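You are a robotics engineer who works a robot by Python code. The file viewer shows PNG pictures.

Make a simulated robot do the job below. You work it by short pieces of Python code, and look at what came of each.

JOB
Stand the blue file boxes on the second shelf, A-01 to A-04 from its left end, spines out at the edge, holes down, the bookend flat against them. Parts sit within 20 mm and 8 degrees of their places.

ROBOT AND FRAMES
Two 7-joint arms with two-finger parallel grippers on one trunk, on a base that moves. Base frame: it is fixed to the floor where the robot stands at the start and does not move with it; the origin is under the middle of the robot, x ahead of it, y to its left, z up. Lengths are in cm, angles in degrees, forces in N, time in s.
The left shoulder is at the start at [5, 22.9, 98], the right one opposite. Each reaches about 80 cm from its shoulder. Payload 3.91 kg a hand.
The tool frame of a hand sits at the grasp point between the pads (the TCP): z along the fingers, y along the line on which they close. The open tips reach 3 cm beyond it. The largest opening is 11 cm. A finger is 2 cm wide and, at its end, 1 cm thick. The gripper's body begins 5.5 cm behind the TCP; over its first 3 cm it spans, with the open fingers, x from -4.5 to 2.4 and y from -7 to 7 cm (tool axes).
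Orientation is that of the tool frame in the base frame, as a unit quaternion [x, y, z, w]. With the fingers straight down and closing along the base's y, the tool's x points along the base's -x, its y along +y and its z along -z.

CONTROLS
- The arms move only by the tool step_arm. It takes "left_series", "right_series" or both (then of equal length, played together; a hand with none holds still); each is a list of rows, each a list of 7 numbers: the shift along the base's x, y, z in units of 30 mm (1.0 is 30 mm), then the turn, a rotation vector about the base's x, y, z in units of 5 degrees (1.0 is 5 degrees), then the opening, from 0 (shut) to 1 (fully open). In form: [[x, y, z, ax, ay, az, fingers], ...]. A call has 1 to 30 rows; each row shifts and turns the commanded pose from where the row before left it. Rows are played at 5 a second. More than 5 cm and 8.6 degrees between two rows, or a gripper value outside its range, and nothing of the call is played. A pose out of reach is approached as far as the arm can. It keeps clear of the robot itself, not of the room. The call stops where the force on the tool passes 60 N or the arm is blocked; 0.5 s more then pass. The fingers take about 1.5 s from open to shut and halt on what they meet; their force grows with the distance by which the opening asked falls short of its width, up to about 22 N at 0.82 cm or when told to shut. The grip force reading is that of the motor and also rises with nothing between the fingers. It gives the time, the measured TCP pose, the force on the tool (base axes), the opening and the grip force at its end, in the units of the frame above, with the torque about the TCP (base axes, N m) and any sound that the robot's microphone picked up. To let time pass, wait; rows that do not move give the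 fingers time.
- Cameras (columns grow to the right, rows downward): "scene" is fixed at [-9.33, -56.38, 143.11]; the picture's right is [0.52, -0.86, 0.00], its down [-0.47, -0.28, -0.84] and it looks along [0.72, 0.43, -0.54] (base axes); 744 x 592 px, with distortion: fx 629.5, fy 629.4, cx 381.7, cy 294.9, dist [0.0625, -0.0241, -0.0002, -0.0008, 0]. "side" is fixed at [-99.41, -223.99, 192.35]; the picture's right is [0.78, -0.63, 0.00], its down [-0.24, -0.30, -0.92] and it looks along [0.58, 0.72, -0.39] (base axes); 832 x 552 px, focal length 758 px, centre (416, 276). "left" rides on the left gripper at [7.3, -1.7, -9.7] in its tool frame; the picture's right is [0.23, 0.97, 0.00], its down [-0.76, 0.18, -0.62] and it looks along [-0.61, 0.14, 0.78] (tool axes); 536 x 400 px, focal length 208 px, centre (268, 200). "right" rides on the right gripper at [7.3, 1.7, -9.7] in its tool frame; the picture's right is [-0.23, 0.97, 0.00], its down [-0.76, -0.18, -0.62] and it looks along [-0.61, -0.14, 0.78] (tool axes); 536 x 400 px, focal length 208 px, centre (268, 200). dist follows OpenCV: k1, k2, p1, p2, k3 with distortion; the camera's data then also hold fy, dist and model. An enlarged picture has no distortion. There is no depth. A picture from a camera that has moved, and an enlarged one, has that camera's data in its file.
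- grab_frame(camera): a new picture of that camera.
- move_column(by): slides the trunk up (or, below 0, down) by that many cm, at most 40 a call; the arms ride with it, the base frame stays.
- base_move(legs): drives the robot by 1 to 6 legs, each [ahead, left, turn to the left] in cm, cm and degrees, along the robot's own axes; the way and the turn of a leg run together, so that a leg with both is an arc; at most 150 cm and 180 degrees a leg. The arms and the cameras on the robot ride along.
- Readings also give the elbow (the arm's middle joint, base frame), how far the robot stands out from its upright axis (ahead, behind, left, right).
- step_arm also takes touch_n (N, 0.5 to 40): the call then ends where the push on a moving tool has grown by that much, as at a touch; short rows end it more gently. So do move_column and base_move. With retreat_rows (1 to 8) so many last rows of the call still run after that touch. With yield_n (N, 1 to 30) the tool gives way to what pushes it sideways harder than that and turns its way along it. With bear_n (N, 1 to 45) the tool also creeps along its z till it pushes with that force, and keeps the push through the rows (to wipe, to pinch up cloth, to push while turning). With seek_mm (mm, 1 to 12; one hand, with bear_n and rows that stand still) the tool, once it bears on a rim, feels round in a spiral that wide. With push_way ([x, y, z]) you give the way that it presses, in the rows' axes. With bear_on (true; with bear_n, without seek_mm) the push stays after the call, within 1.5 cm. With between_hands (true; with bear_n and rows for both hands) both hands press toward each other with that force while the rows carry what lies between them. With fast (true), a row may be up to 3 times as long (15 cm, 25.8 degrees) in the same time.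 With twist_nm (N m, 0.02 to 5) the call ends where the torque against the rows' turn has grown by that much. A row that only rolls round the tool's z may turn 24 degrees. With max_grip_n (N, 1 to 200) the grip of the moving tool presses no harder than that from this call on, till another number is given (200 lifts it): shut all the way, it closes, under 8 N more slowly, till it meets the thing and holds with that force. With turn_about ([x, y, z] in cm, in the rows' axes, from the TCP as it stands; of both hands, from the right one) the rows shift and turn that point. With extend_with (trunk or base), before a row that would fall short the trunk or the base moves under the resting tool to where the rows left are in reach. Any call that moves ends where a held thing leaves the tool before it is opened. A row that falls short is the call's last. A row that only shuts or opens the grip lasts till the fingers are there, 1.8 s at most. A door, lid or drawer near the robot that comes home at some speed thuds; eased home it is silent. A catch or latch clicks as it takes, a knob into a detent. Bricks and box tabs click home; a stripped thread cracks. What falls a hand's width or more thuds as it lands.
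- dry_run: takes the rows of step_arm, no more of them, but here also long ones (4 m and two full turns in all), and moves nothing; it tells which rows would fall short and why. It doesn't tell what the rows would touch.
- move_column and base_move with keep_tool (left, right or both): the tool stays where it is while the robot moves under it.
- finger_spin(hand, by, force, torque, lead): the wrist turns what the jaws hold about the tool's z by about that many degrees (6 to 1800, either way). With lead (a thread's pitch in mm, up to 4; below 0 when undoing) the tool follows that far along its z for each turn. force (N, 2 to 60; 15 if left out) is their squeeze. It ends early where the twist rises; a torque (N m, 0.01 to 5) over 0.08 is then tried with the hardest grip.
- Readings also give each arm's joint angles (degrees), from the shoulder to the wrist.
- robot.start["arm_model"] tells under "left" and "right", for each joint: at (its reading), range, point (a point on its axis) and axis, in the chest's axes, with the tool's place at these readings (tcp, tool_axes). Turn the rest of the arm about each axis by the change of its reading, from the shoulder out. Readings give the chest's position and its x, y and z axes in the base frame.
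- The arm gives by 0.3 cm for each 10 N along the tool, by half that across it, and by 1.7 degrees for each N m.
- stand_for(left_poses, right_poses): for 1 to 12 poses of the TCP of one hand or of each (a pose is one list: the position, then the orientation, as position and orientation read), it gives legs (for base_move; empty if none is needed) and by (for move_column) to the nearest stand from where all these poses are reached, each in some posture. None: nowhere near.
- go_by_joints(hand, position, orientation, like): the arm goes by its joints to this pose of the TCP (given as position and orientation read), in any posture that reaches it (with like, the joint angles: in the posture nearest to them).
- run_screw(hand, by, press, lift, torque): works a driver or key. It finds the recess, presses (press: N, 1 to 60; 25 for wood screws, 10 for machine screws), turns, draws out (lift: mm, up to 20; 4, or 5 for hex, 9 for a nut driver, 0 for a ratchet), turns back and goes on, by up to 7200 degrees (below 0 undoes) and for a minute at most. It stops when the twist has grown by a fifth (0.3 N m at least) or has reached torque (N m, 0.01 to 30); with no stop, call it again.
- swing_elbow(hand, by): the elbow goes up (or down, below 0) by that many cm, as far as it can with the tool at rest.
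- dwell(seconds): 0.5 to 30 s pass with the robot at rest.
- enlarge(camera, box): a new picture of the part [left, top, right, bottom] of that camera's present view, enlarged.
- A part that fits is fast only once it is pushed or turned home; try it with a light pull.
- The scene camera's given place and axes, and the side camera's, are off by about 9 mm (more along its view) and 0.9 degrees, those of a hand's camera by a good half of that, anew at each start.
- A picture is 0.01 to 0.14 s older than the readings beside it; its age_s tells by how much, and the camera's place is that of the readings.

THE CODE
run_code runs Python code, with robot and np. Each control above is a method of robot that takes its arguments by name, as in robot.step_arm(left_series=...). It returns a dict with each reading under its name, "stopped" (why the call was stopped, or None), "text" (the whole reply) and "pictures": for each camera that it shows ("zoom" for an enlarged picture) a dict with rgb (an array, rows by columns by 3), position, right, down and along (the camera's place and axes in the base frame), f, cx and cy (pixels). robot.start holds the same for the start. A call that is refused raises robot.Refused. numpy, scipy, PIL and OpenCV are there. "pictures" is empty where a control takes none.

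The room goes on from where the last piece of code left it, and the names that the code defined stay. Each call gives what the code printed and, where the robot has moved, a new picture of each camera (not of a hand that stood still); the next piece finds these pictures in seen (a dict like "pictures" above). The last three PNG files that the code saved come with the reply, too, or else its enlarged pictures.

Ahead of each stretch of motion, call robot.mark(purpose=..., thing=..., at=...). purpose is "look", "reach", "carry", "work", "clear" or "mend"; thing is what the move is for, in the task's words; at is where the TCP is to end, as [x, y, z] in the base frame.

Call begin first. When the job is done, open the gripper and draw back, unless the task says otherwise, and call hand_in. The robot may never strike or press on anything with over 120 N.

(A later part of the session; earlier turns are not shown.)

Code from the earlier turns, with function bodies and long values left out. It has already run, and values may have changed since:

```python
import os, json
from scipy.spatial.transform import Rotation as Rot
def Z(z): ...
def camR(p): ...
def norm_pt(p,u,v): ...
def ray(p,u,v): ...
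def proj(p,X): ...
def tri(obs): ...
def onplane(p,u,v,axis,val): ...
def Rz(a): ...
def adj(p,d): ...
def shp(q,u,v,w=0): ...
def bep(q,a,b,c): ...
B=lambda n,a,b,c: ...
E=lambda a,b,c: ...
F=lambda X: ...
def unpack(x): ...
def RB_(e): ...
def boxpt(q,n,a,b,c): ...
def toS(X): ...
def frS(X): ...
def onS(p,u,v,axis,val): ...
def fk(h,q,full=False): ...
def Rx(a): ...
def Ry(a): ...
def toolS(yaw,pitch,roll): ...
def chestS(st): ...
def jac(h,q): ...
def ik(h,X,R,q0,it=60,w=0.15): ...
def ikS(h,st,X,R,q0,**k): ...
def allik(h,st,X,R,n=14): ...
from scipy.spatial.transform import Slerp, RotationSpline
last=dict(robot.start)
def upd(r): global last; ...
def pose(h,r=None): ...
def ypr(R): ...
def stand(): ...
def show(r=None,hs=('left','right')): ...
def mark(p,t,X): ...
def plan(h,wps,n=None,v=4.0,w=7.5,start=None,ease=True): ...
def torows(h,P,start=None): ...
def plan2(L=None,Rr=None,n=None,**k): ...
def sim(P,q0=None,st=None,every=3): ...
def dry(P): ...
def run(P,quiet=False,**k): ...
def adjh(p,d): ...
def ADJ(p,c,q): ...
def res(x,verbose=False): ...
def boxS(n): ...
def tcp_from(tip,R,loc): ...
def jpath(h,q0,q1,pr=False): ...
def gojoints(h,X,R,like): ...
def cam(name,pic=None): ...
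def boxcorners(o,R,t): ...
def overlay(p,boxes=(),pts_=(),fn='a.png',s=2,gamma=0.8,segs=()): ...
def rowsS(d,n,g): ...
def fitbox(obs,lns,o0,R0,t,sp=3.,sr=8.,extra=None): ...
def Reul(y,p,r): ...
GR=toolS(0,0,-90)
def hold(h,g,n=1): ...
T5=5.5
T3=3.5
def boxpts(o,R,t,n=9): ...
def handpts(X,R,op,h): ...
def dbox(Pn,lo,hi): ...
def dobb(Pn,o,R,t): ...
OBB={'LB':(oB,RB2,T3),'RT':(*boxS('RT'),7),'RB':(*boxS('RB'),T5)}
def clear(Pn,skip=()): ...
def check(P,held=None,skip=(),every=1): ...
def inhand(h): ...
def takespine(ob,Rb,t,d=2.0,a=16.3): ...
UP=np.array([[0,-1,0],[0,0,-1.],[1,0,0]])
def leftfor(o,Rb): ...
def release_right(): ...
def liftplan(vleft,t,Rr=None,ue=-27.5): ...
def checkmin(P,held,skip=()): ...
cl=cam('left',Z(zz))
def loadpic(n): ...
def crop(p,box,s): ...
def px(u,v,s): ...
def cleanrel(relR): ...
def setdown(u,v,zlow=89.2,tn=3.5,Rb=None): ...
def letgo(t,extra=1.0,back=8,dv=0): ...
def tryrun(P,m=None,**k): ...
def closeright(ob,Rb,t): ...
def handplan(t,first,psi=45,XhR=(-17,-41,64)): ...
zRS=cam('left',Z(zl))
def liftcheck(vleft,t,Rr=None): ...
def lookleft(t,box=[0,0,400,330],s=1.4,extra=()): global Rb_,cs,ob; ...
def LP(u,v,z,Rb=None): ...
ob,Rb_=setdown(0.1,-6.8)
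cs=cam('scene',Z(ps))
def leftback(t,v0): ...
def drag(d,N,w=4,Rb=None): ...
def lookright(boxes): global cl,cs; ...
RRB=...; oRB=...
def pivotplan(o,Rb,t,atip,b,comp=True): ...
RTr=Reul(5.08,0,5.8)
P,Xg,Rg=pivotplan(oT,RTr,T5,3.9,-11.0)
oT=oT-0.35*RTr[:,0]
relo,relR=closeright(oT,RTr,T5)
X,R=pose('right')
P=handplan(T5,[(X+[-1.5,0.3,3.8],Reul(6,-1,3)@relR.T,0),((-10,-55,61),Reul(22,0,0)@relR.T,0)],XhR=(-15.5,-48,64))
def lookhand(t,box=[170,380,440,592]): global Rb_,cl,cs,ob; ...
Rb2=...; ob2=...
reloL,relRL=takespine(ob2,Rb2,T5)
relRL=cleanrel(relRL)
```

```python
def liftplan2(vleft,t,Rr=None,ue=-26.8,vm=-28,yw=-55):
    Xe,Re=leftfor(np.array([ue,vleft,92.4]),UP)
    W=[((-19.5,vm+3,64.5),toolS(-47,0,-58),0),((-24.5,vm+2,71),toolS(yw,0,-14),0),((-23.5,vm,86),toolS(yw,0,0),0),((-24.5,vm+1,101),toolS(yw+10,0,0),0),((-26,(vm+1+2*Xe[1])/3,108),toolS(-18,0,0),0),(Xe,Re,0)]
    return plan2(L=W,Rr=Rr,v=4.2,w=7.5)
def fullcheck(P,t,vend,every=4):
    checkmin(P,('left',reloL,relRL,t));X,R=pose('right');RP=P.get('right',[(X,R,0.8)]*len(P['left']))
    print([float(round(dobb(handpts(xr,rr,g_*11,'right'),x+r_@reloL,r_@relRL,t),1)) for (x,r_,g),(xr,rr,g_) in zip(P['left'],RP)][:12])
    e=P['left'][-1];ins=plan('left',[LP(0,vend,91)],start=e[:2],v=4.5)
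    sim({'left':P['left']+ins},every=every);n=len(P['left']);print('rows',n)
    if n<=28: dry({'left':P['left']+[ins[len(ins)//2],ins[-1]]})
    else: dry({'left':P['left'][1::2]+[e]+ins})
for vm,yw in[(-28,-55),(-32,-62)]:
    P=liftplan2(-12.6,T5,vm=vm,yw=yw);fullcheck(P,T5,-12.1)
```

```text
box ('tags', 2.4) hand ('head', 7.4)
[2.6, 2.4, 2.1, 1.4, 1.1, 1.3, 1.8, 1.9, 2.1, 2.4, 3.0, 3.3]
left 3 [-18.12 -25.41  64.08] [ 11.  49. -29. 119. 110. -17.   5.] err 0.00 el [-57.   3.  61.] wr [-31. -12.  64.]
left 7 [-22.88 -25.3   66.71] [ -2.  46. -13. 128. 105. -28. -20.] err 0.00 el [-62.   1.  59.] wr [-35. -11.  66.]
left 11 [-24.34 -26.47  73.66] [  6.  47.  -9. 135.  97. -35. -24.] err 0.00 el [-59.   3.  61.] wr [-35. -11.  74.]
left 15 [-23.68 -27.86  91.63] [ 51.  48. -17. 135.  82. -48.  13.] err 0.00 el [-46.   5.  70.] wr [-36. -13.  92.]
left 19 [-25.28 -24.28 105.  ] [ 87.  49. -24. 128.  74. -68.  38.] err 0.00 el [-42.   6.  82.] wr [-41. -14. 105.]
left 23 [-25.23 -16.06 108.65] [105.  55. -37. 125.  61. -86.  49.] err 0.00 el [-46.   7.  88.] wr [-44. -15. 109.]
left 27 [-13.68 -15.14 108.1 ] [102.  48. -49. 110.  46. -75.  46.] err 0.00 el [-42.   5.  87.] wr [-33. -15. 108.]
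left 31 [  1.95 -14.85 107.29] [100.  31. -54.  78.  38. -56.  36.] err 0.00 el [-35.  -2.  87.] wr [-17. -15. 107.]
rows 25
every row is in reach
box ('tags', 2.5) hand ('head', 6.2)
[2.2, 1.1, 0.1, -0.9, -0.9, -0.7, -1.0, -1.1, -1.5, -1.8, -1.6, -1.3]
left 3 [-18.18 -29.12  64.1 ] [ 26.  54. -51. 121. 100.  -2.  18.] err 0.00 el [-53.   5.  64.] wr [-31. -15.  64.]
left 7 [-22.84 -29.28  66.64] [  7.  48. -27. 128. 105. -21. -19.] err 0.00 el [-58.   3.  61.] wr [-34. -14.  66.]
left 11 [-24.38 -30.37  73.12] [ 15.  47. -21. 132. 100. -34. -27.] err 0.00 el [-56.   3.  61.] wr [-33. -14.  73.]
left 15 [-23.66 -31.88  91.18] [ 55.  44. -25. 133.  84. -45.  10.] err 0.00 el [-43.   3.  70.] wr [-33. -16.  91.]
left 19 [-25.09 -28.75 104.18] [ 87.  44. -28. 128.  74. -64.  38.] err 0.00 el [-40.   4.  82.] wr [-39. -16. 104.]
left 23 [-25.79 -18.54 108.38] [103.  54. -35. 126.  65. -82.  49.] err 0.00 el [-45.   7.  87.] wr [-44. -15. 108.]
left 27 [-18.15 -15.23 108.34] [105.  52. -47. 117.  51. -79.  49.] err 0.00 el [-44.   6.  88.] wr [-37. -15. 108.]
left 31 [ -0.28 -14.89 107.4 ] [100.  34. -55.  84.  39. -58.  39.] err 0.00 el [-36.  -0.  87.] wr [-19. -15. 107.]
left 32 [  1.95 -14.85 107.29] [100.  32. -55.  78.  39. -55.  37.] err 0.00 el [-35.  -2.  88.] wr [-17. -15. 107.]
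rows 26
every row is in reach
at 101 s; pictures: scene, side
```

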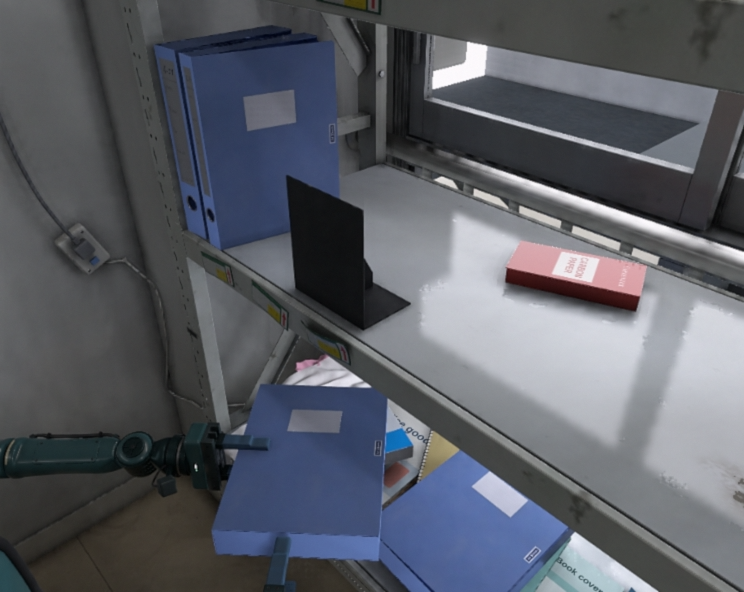

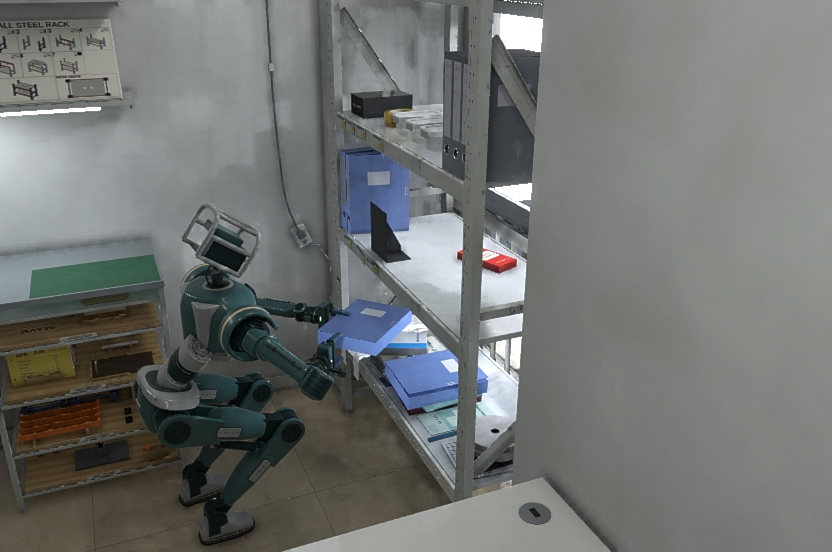

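```python
fl=sorted(x[:-4] for x in os.listdir('pics') if x.endswith('png'))
print([x for x in fl if int(x[:3])>160])
```

```text
['161_zoom', '162_left', '162_right', '162_scene', '162_side', '164_zoom', '165_zoom', '166_left', '166_right', '166_scene', '166_side', '169_zoom', '170_zoom', '171_left', '171_right', '171_scene', '171_side', '175_zoom', '176_left', '177_left', '177_right', '177_scene', '177_side', '180_zoom', '181_left', '181_right', '181_scene', '181_side', '184_left', '184_right', '184_scene', '184_side']
at 101 s; pictures: none, as the robot has not moved
```

```python
l170=cam('left',loadpic('169_zoom'));r171=cam('right',loadpic('171_right'))
zl=robot.enlarge(camera='left',box=[330,10,480,200]);lnow=cam('left',Z(zl))
Xa,e=tri([(zRS,*px(712,45,2)),(l170,*px(738,160,2)),(r171,422,33)]);print(toS(Xa),e,(toS(Xa)-oRB)@RRB)
Xb,e=tri([(zRS,*px(612,548,2)),(l170,*px(643,635,2))]);print(toS(Xb),e,(toS(Xb)-oRB)@RRB)
zs=toS(Xa)[2]
print([onS(zRS,*px(*uv,2),2,zs) for uv in[(612,548),(450,630),(690,50)]])
def fsegs(Xg,Rg,op): return [(Xg+Rg@[x,y,3],Xg+Rg@[x,y,0]) for x in(-1,1) for y in(op/2,op/2+.9)]+[(Xg+Rg@[-1,y,3],Xg+Rg@[1,y,3]) for y in(op/2,op/2+.9)]+[(Xg+Rg@[x,op/2+1.4,0],Xg+Rg@[x,op/2+1.4,-4]) for x in(-1,1)]
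overlay(r171,[(oRB,RRB,T5)],gamma=.55);overlay(lnow,[(oRB,RRB,T5)],gamma=.6,fn='b.png')
ps=robot.enlarge(camera='side',box=[370,345,470,430]);overlay(cam('side',Z(ps)),[(oRB,RRB,T5)],s=1.3,fn='c.png',gamma=.7)
```

```text
[  1.95 -63.41  41.34] [0.19, 0.21, 0.38] [  1.78 -17.51  -2.47]
[  4.11 -41.77  41.95] [0.03, 0.03] [ 4.01  4.1  -3.74]
[array([  4.96, -42.39,  41.34]), array([ 18.69, -44.84,  41.34]), array([  2.99, -64.51,  41.34])]
at 101 s; pictures: a.png, b.png, c.png
```

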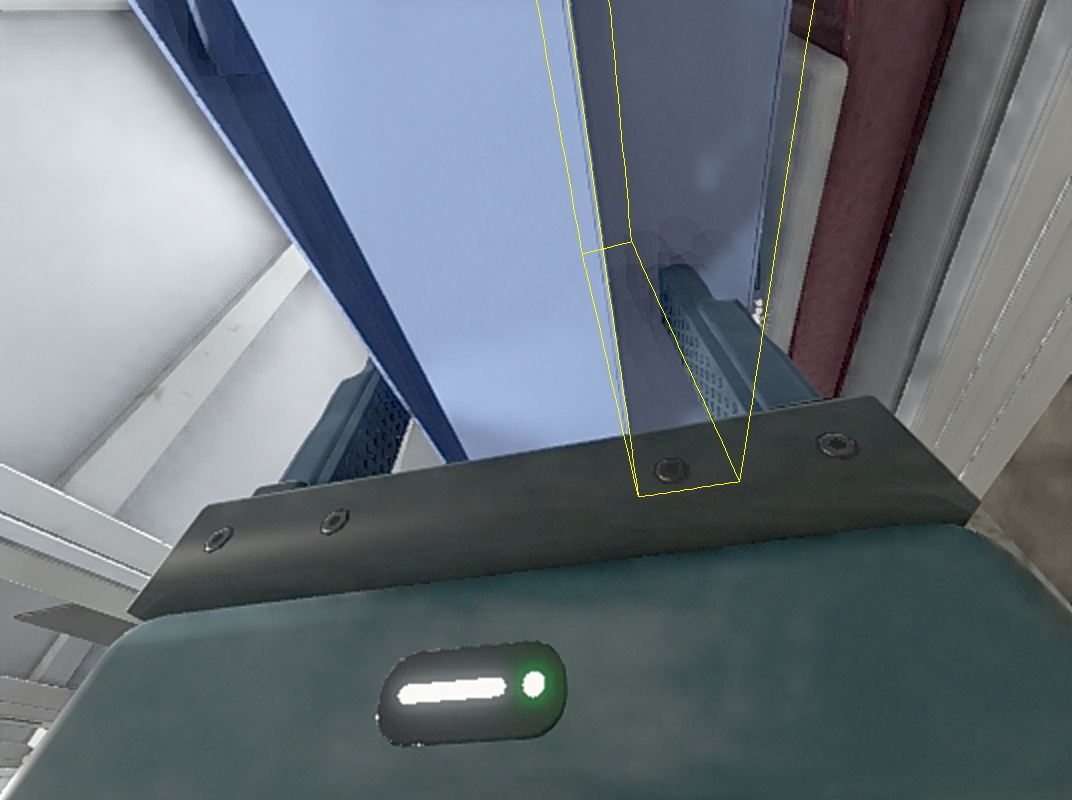

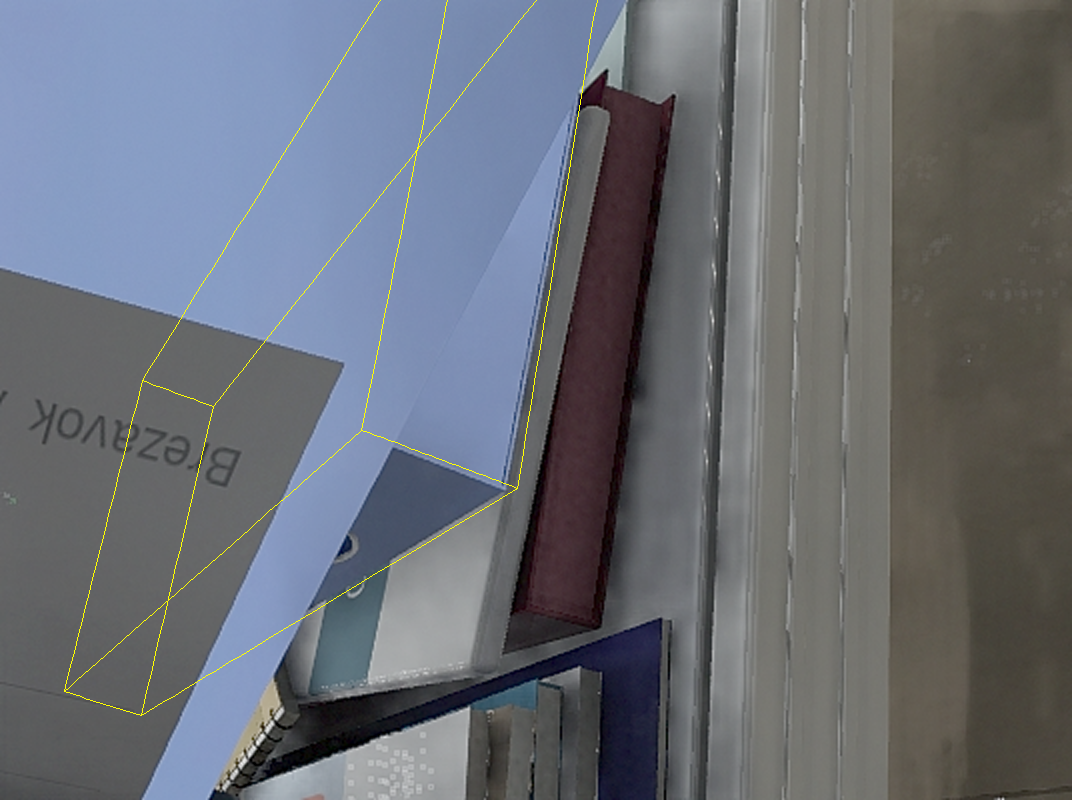

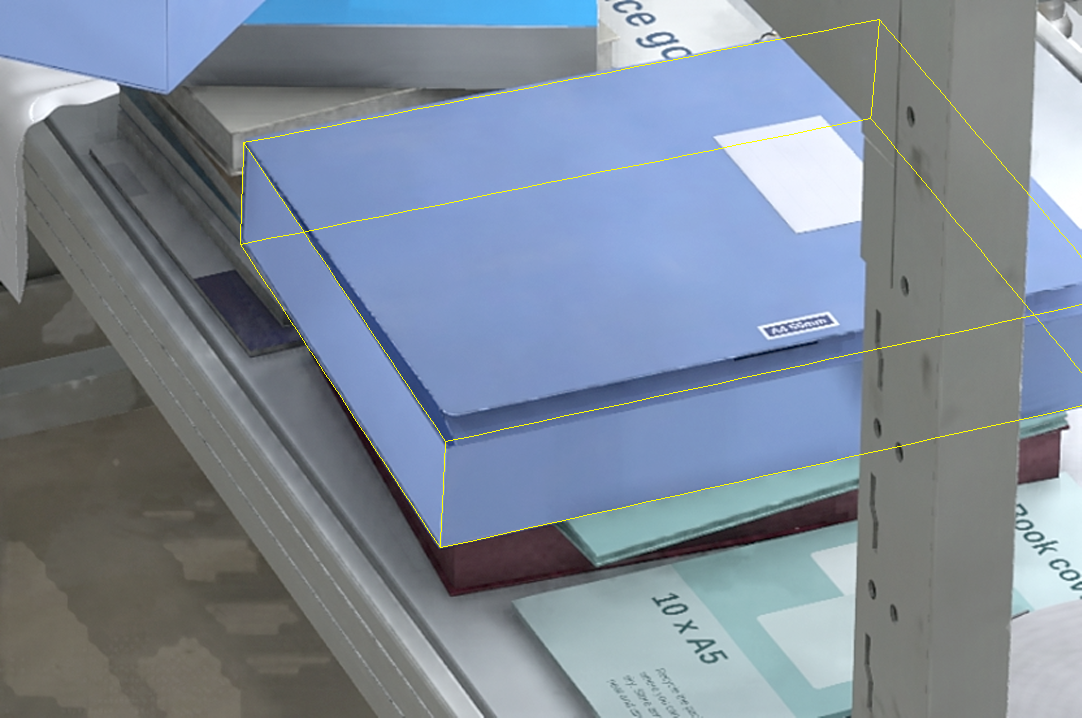

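```python
oRB=oRB+[0.1,0,0.2];OBB['RB']=(oRB,RRB,T5)
Rg=RRB@Rz(12)@GR;Xg=oRB+RRB@[4.1-3,-10.0,T5/2+0.45]
Xpre=Xg-6.3*Rg[:,2]
Rr=[((-17,-60,59),toolS(35,2,-88),0.78),(Xpre+[-2,-0.6,4],Rg,0.72),(Xpre,Rg,0.69)]
P=liftplan2(-12.6,T5,Rr=Rr);fullcheck(P,T5,-12.1,every=40)
check({'right':P['right']},every=3);sim({'right':P['right']},every=5);d=dry(P)
```

```text
box ('tags', 2.4) hand ('head', 7.4)
[3.0, 3.7, 4.2, 4.3, 4.5, 5.4, 6.7, 8.0, 8.9, 9.8, 10.7, 11.0]
left 31 [  1.95 -14.85 107.29] [100.  31. -54.  78.  38. -56.  36.] err 0.00 el [-35.  -2.  87.] wr [-17. -15. 107.]
rows 25
every row is in reach
right [0, ('knees', 11.3)] [3, ('knees', 9.8)] [6, ('knees', 8.5)] [9, ('knees', 7.1)] [12, ('knees', 5.5)] [15, ('knees', 5.5)] [18, ('RB', 5.0)] [21, ('RB', 3.1)] [24, ('RB', 2.0)]
right 4 [-18.8  -58.04  61.1 ] [ 45.  80. -94. 133. -75. -41.  43.] err 0.00 el [-43. -95.  76.] wr [-33. -70.  62.]
right 9 [-16.23 -59.97  58.3 ] [ 35.  76. -84. 127. -72. -44.  42.] err 0.00 el [-42. -94.  74.] wr [-32. -70.  59.]
right 14 [-11.58 -59.32  55.48] [ 28.  65. -75. 118. -64. -49.  34.] err 0.00 el [-41. -91.  69.] wr [-29. -67.  56.]
right 19 [ -7.04 -58.42  52.14] [ 25.  51. -67. 106. -61. -53.  29.] err 0.00 el [-39. -87.  63.] wr [-26. -63.  52.]
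right 24 [ -4.76 -57.76  47.79] [ 23.  44. -64.  93. -69. -49.  35.] err 0.00 el [-39. -84.  60.] wr [-23. -62.  48.]
every row is in reach
at 101 s; pictures: scene, side
```

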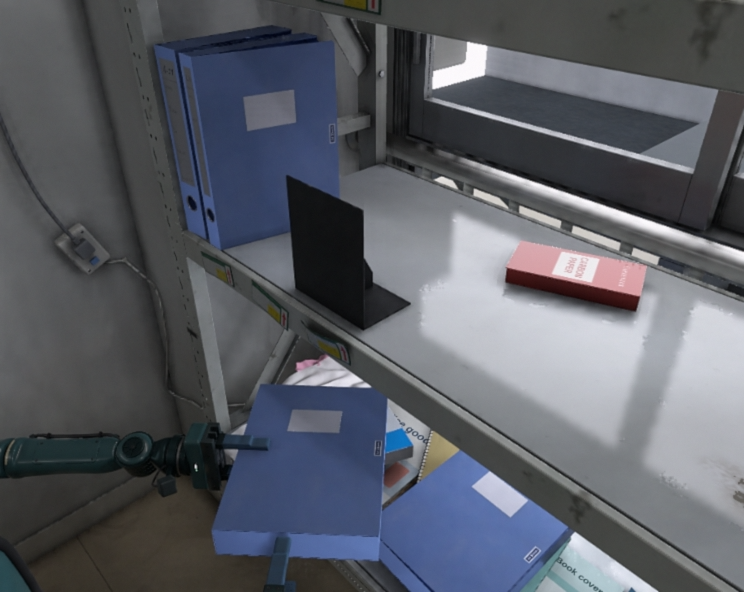

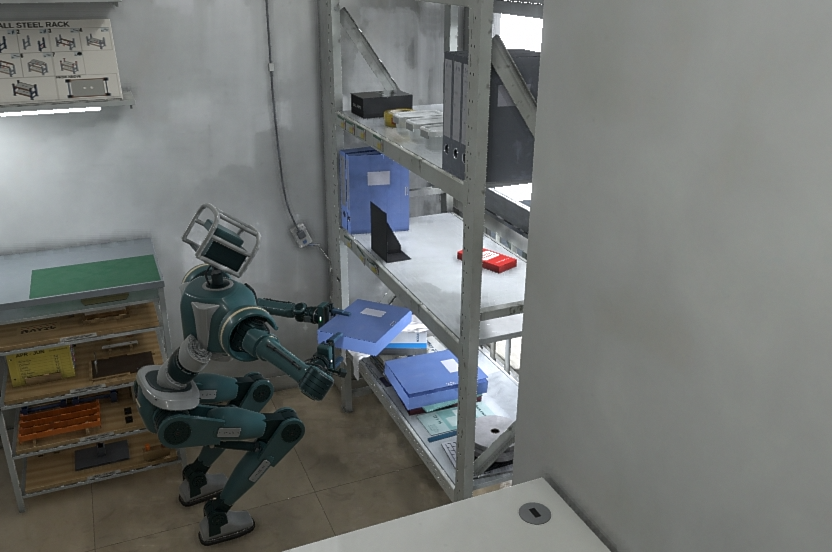

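```python
mark('carry','blue file box A-03',P['left'][-1][0]);r=run(P)
lookleft(T5,extra=[OBB['A2']])
pr=robot.grab_frame(camera='right')['pictures']['right'];rpre=cam('right',pr);overlay(rpre,[(oRB,RRB,T5)],segs=fsegs(Xg,Rg,7.6),gamma=.6,fn='b.png')
```

```text
t 106.9 stopped None stand [-60.7 -43.6   8.9  81.1]
left [-24.82 -15.24 108.76] ypr [-0.66  0.28 -0.37] F [-0.33 -0.3  -1.9 ] T [0.03 0.23 0.  ] w 5.47 gf 22.3 q [106.  53. -37. 124.  58. -90.  49.] el [-44.   6.  88.]
right [ -4.72 -57.79  47.72] ypr [ 12.32  -0.67 -85.05] F [ 0.16 -0.58 -0.6 ] T [-0.02 -0.04  0.04] w 7.57 gf 0.0 q [  51.   46. -104.   94.  -56.  -67.   46.] el [-32. -84.  67.]
>> left joints allow a turn about the tool's z of: [230.0, -140.0]
>> right joints allow a turn about the tool's z of: [130.0, -230.0]
>> stops so far: 1
box [-26.78 -12.58  92.46] [-0.37  0.14 -0.66]
at 107 s; pictures: scene, right, left, side, a.png, b.png
```

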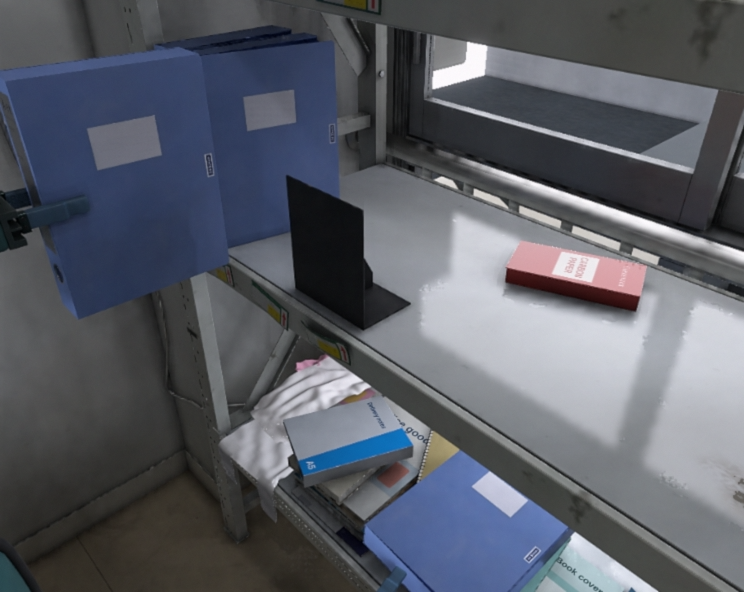

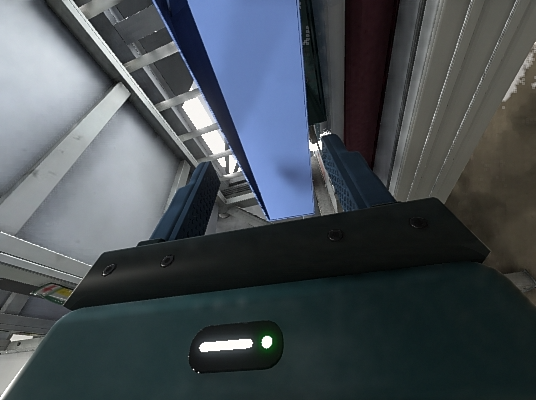

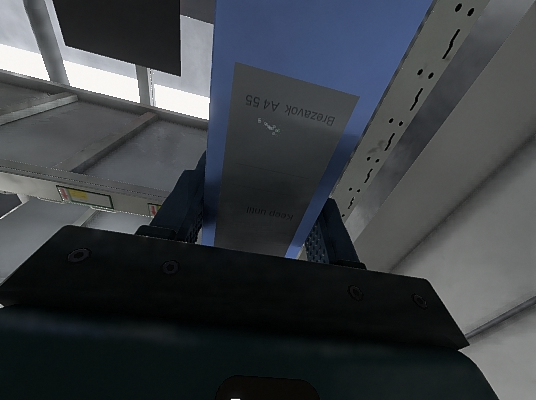

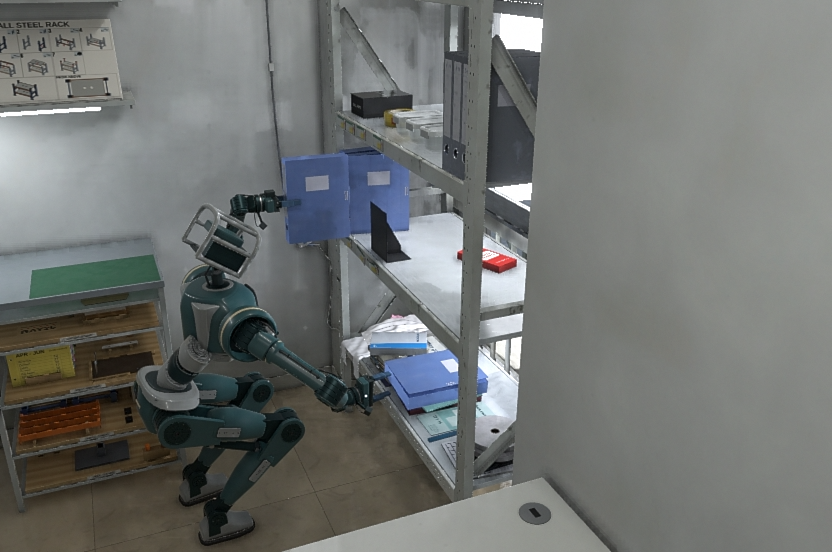

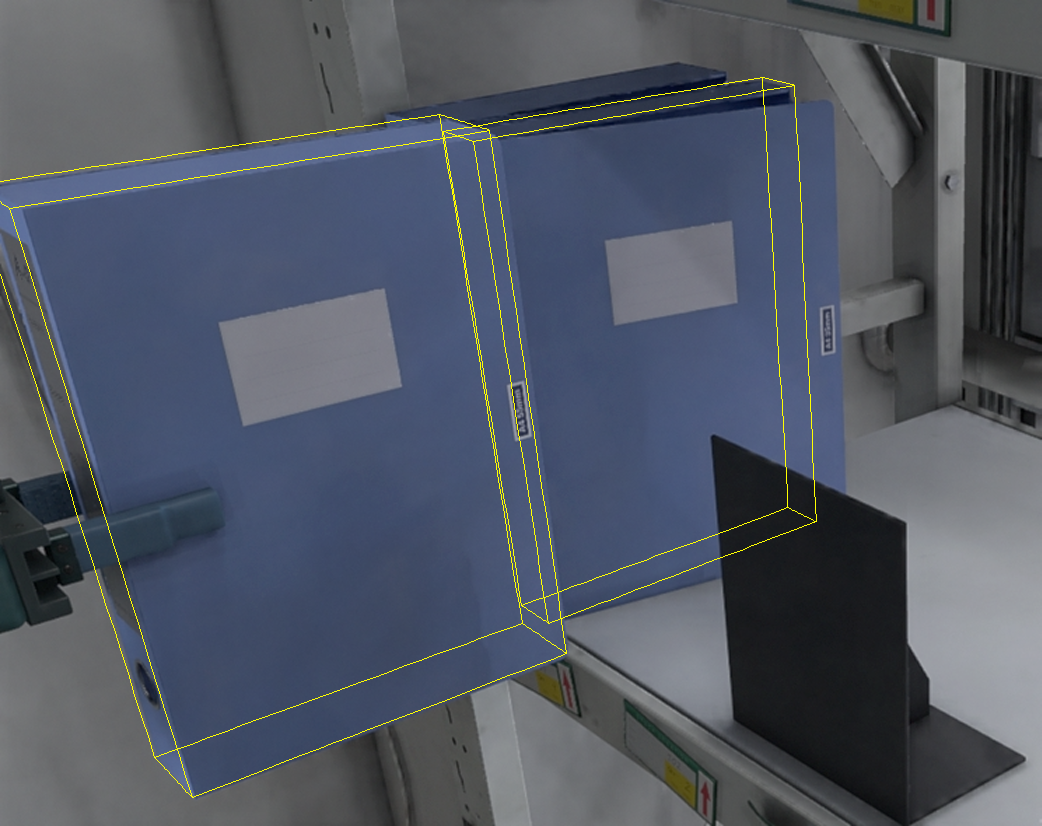

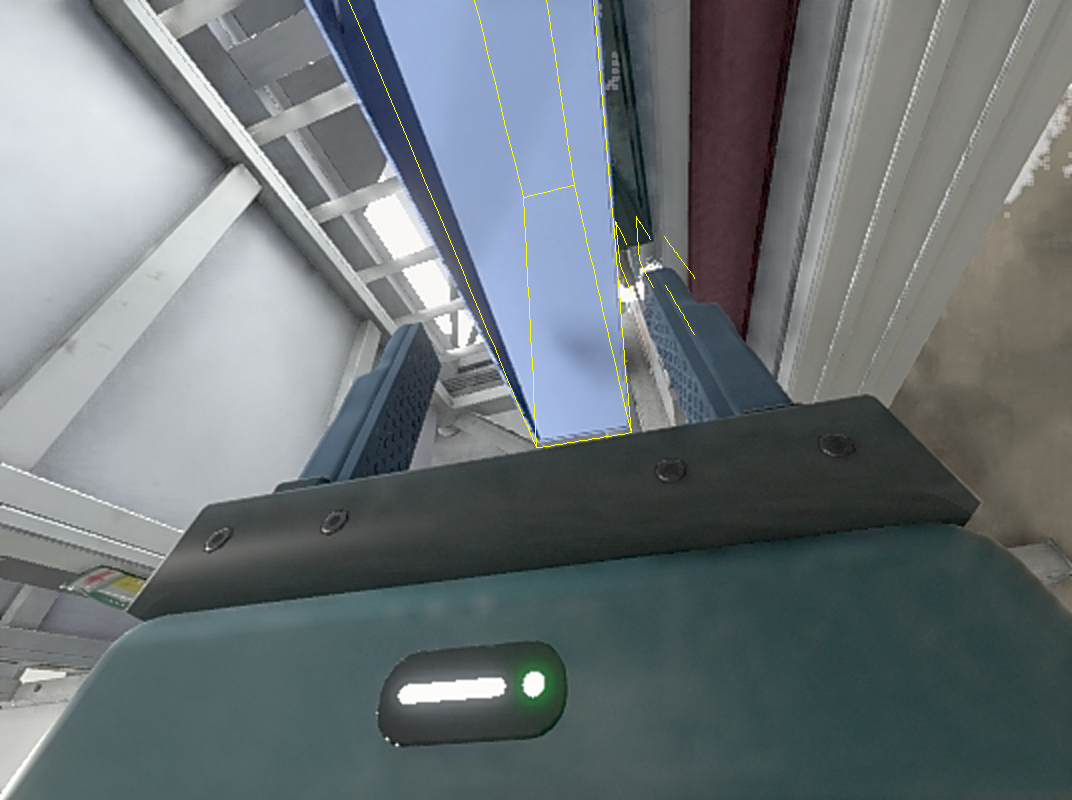

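```python
def refit_left(obs,lns,t):
    global reloL,relRL
    o2,R2=fitbox(obs,lns,ob,Rb_,t,sp=0.4,sr=2,extra=inhand('left')(t));X,R=pose('left')
    print('d',o2-ob,Rot.from_matrix(R2@Rb_.T).as_rotvec(degrees=True))
    reloL=(o2-X)@R;reloL[1]=t/2;relRL=cleanrel(R.T@R2)
refit_left([(cs,1.4,(22,207),(1,0,1)),(cs,1.4,(193,797),(0,0,1)),(cs,1.4,(156,757),(0,0,0)),(cs,1.4,(567,655),(0,1,1)),(cs,1.4,(494,134),(1,1,1))],[],T5)
P=plan2(L=[LP(-19,-12.6,92.0),LP(-8,-12.4,91.0),LP(0.1,-12.2,90.8)],v=2.6)
check(P,('left',reloL,relRL,T5),every=3)
r=tryrun(P,('carry','blue file box A-03',LP(0,-12.2,90)[0]))
lookleft(T5,box=[90,10,400,300],extra=[OBB['A1'],OBB['A2']])
pl=robot.grab_frame(camera='left')['pictures']['left'];overlay(cam('left',pl),[OBB['A1'],OBB['A2'],(ob,Rb_,T5)],fn='b.png',gamma=.6)
```

```text
o [-26.7  -12.57  92.41] ypr [ 25.69 -89.18  64.09] res [-1.  -0.   0.5 -0.1 -0.1 -0.  -0.2  0.3  1.1 -0.   0.2  0.   0.   0.9]
d [ 0.08  0.01 -0.05] [0.01 0.6  0.43]
left [0, ('head', 11.3), ('shelf2', 2.0)] [3, ('A2', 13.5), ('shelf2', 1.7)] [6, ('A2', 6.3), ('shelf2', 1.0)] [9, ('A2', 1.2), ('shelf2', 0.7)]
every row is in reach
t 109.8 stopped None stand [-61.  -43.7   8.9  81.4]
left [  1.84 -15.16 107.21] ypr [-0.09 -0.73  0.02] F [-0.2  -1.92 -1.7 ] T [-0.15  0.24 -0.15] w 5.47 gf 22.0 q [ 98.  30. -51.  79.  36. -57.  35.] el [-35.  -2.  86.]
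>> left joints allow a turn about the tool's z of: [270.0, -200.0]
>> stops so far: 1
box [  0.22 -12.4   90.85] [ 0.02 -0.27 -0.09]
at 110 s; pictures: scene, left, side, a.png, b.png
```

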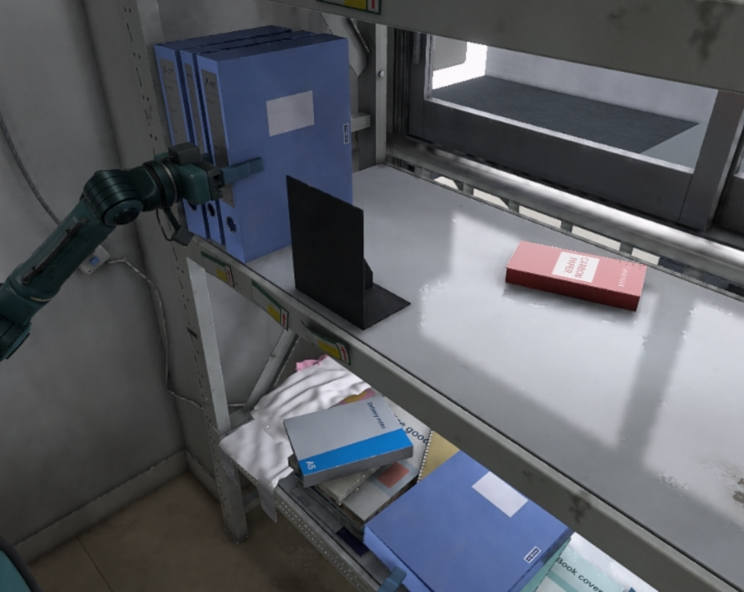

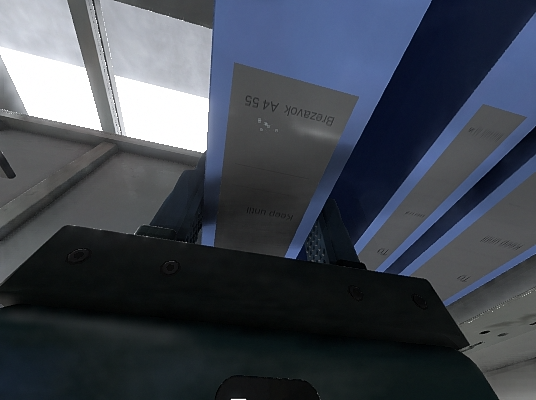

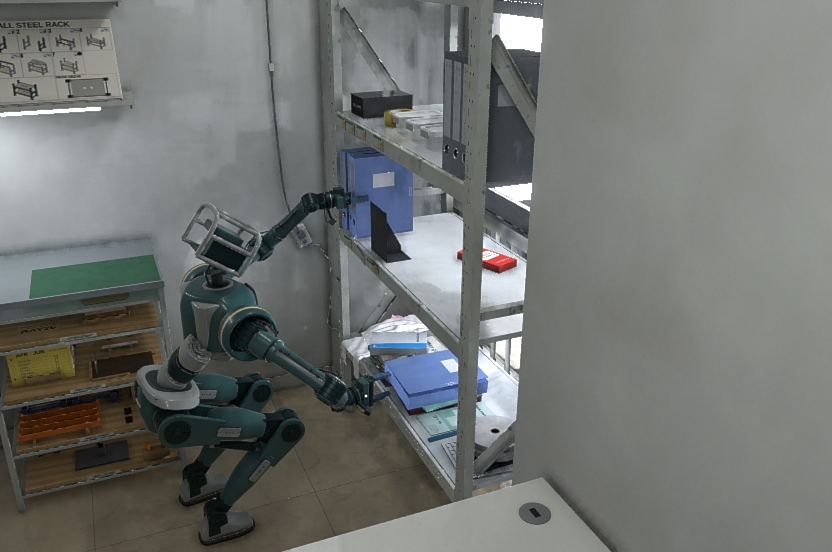

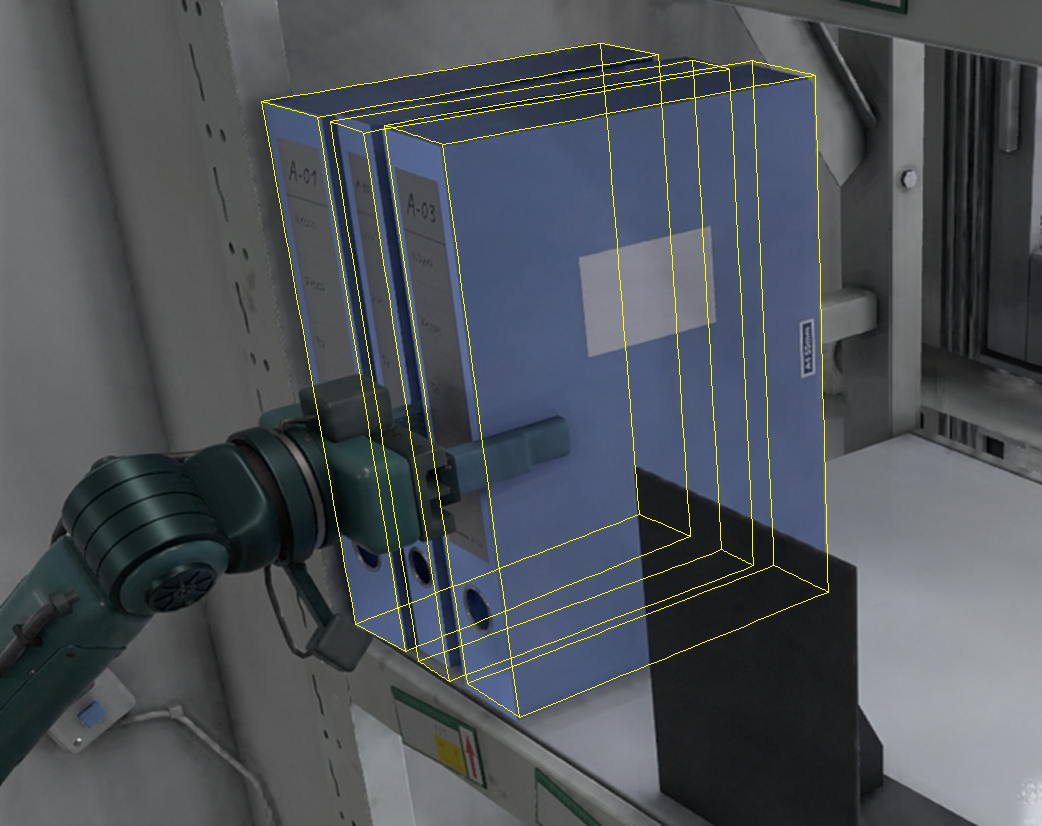

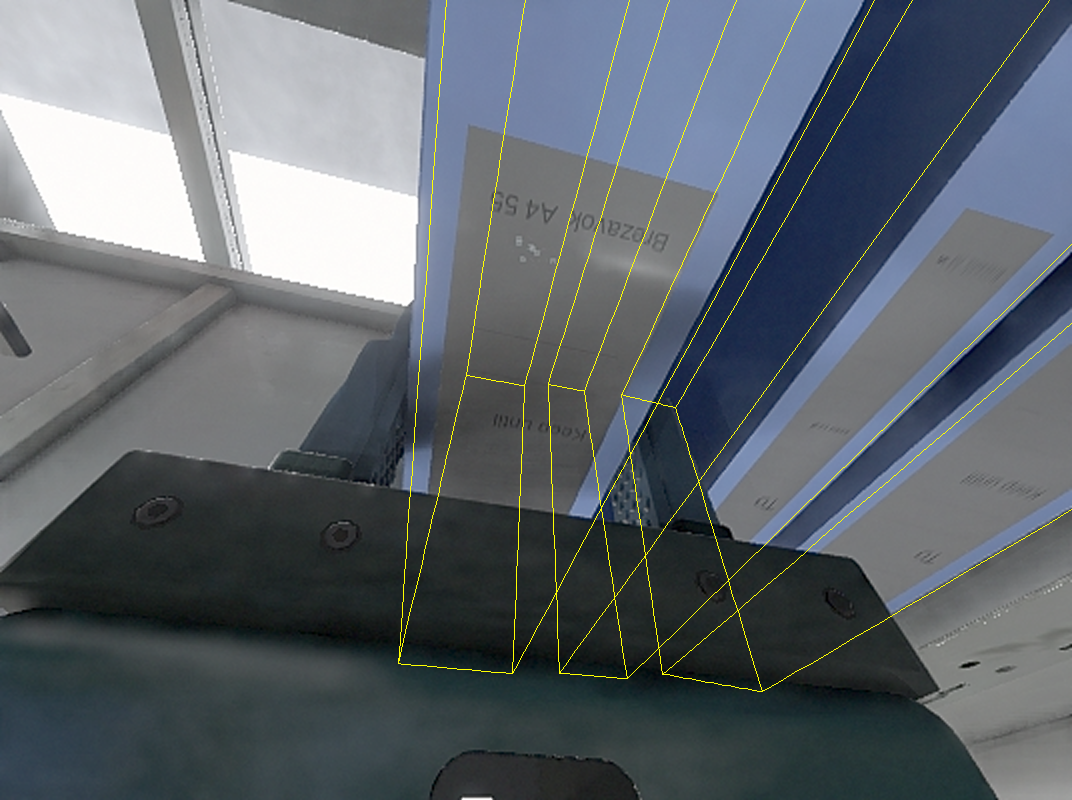

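```python
BX=[OBB['A1'],OBB['A2'],(ob,Rb_,T5)]
ps=robot.enlarge(camera='scene',box=[160,180,290,284]);c1=cam('scene',Z(ps));overlay(c1,BX,s=1.4,gamma=.6)
ps=robot.enlarge(camera='scene',box=[140,0,370,130]);c2=cam('scene',Z(ps));overlay(c2,[],s=1.6,fn='b.png',gamma=.55)
ps=robot.enlarge(camera='side',box=[320,135,460,245]);c3=cam('side',Z(ps));overlay(c3,[],s=1.3,fn='c.png',gamma=.7)
```

```text
at 110 s; pictures: a.png, b.png, c.png
```

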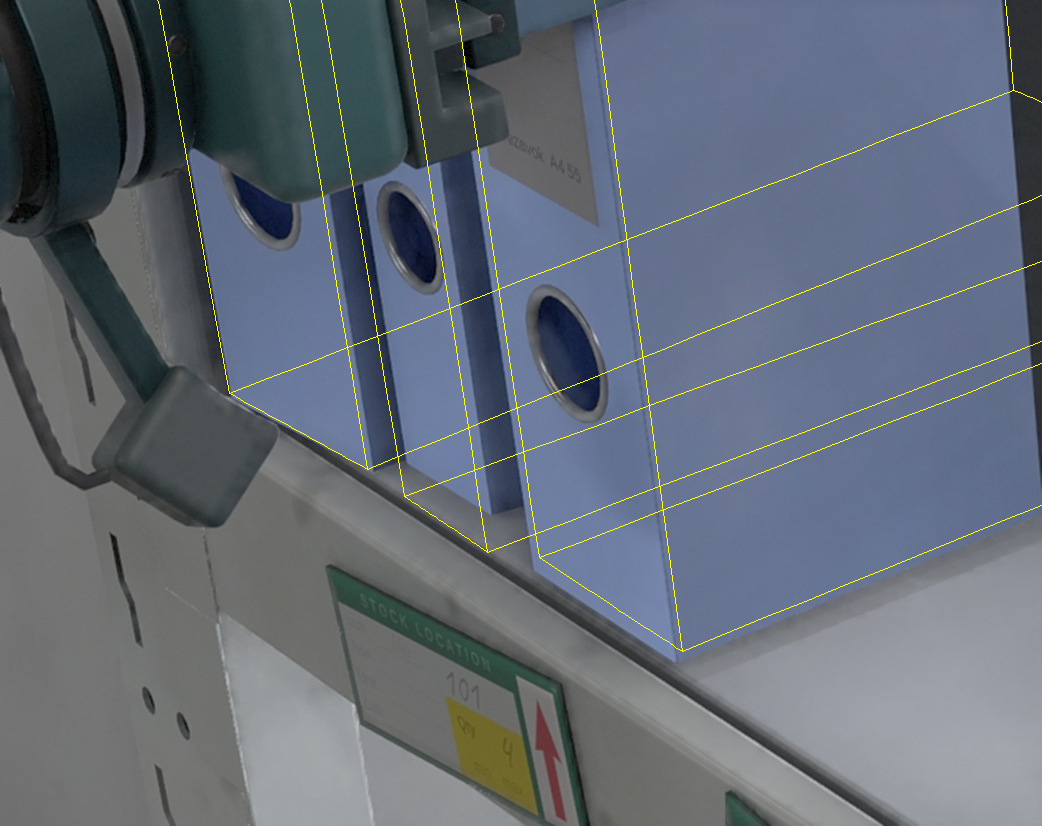

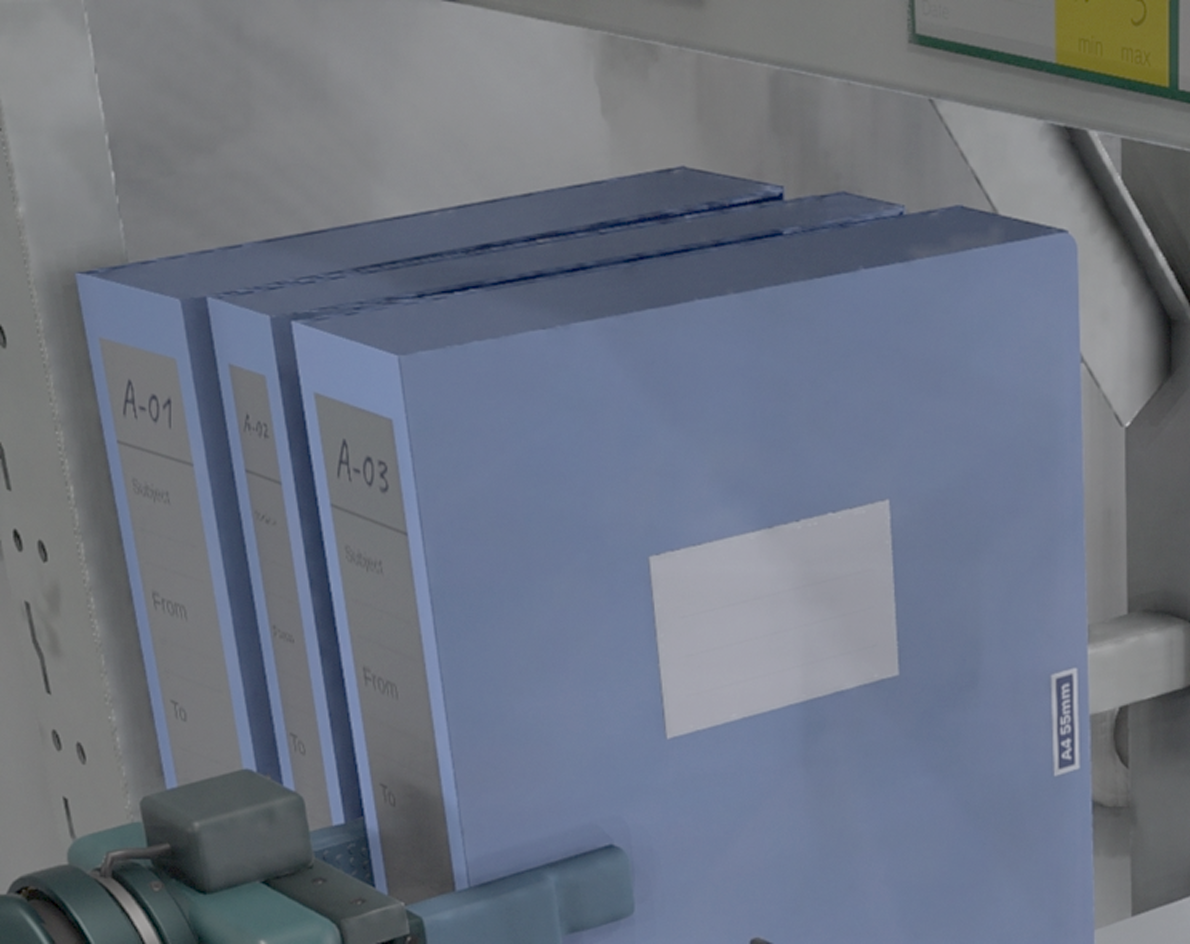

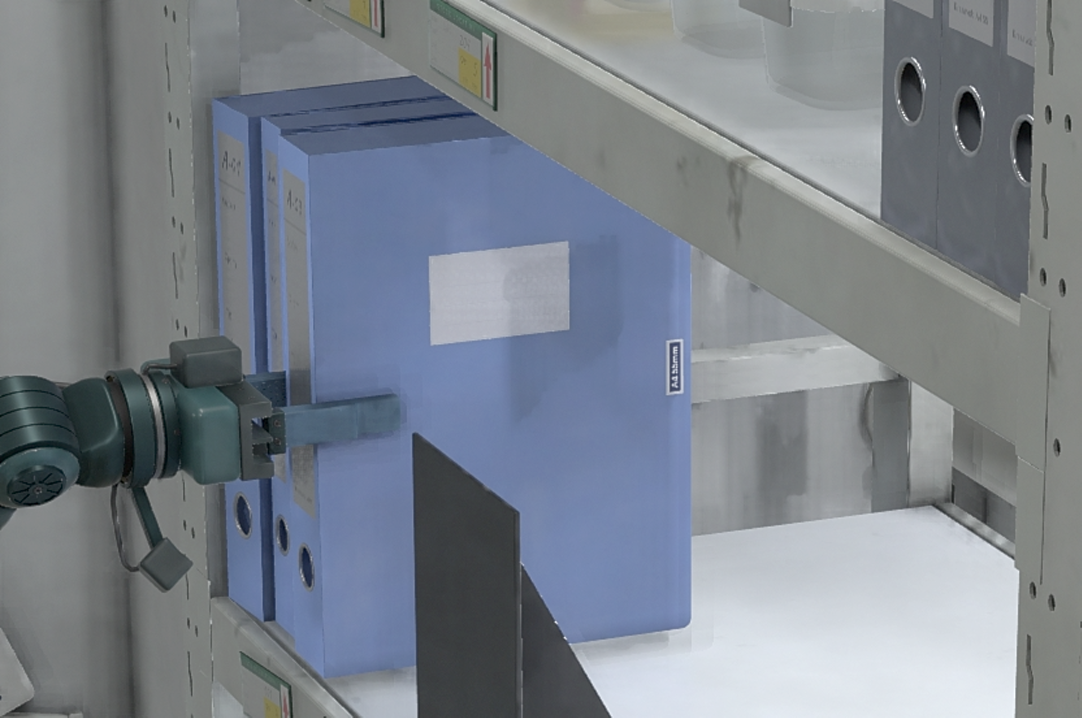

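```python
cl=cam('left',pl)
o2,R2=fitbox([(c2,1.6,(207,297),(1,0,0)),(c2,1.6,(272,317),(1,0,1)),(c2,1.6,(843,192),(1,1,0)),(c2,1.6,(903,206),(1,1,1)),(c1,1.4,(408,464),(0,0,0)),(c1,1.4,(493,515),(0,0,1)),(c3,1.3,(260,117),(1,0,0)),(c3,1.3,(276,620),(0,0,0))],
 [(cl,2,(1071,22),(0,0,1),(1,0,1)),(cl,2,(720,465),(0,0,1),(1,0,1)),(cl,2,(1071,250),(0,0,0),(1,0,0)),(cl,2,(770,548),(0,0,0),(1,0,0))],OBB['A2'][0],OBB['A2'][1],T3)
print(Rot.from_matrix(R2@UP.T).as_rotvec(degrees=True));print(boxcorners(o2,R2,T3))
```

```text
o [ 1.12 -5.27 90.05] ypr [ 20.86 -89.79  70.81] res [-0.1 -0.  -0.3 -0.3 -1.2 -0.5  3.  -0.1 -1.  -0.2  0.3  0.6  2.6  0.5  1.2  0.9 -0.5  1.8  0.5 -1.5]
[-0.07  0.2   1.67]
[[  1.12  -5.27  90.05]
 [  1.22  -8.77  90.05]
 [ 24.81  -4.58  89.97]
 [ 24.91  -8.08  89.97]
 [  1.23  -5.22 121.85]
 [  1.33  -8.72 121.85]
 [ 24.92  -4.53 121.77]
 [ 25.02  -8.03 121.77]]
at 110 s; pictures: none, as the robot has not moved
```

```python
OBB['A2']=(o2,R2,T3)
mark('mend','blue file box A-02',LP(-0.3,-9.8,90.7)[0])
P=plan2(L=[LP(1.0,-11.2,90.7)],n=3,ease=False);r=run(P)
P=plan2(L=[LP(1.0,-9.2,90.7)],n=8,ease=False);r=run(P,touch_n=5)
lookleft(T5,box=[90,10,400,300],extra=[OBB['A1'],OBB['A2']])
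```

```text
t 110.7 stopped None stand [-60.8 -43.7   8.9  81.3]
left [  2.74 -13.98 107.03] ypr [ 0.07 -0.55  0.16] F [-0.09 -0.44 -1.3 ] T [-0.23  0.23 -0.25] w 5.47 gf 21.5 q [ 98.  31. -52.  76.  38. -54.  34.] el [-35.  -2.  87.]
>> left joints allow a turn about the tool's z of: [270.0, -200.0]
>> stops so far: 1
t 112.6 stopped None stand [-60.8 -43.7   8.9  81.3]
left [  2.74 -12.11 106.93] ypr [ 0.33 -0.3   0.2 ] F [ 0.97 -3.88 -3.3 ] T [-0.1   0.21 -0.16] w 5.47 gf 21.5 q [ 98.  32. -51.  75.  39. -53.  32.] el [-35.  -1.  86.]
>> left joints allow a turn about the tool's z of: [260.0, -200.0]
>> heard: thud, thud
>> stops so far: 1
box [ 0.97 -9.31 90.59] [0.2  0.16 0.33]
at 113 s; pictures: scene, left, side, a.png
```

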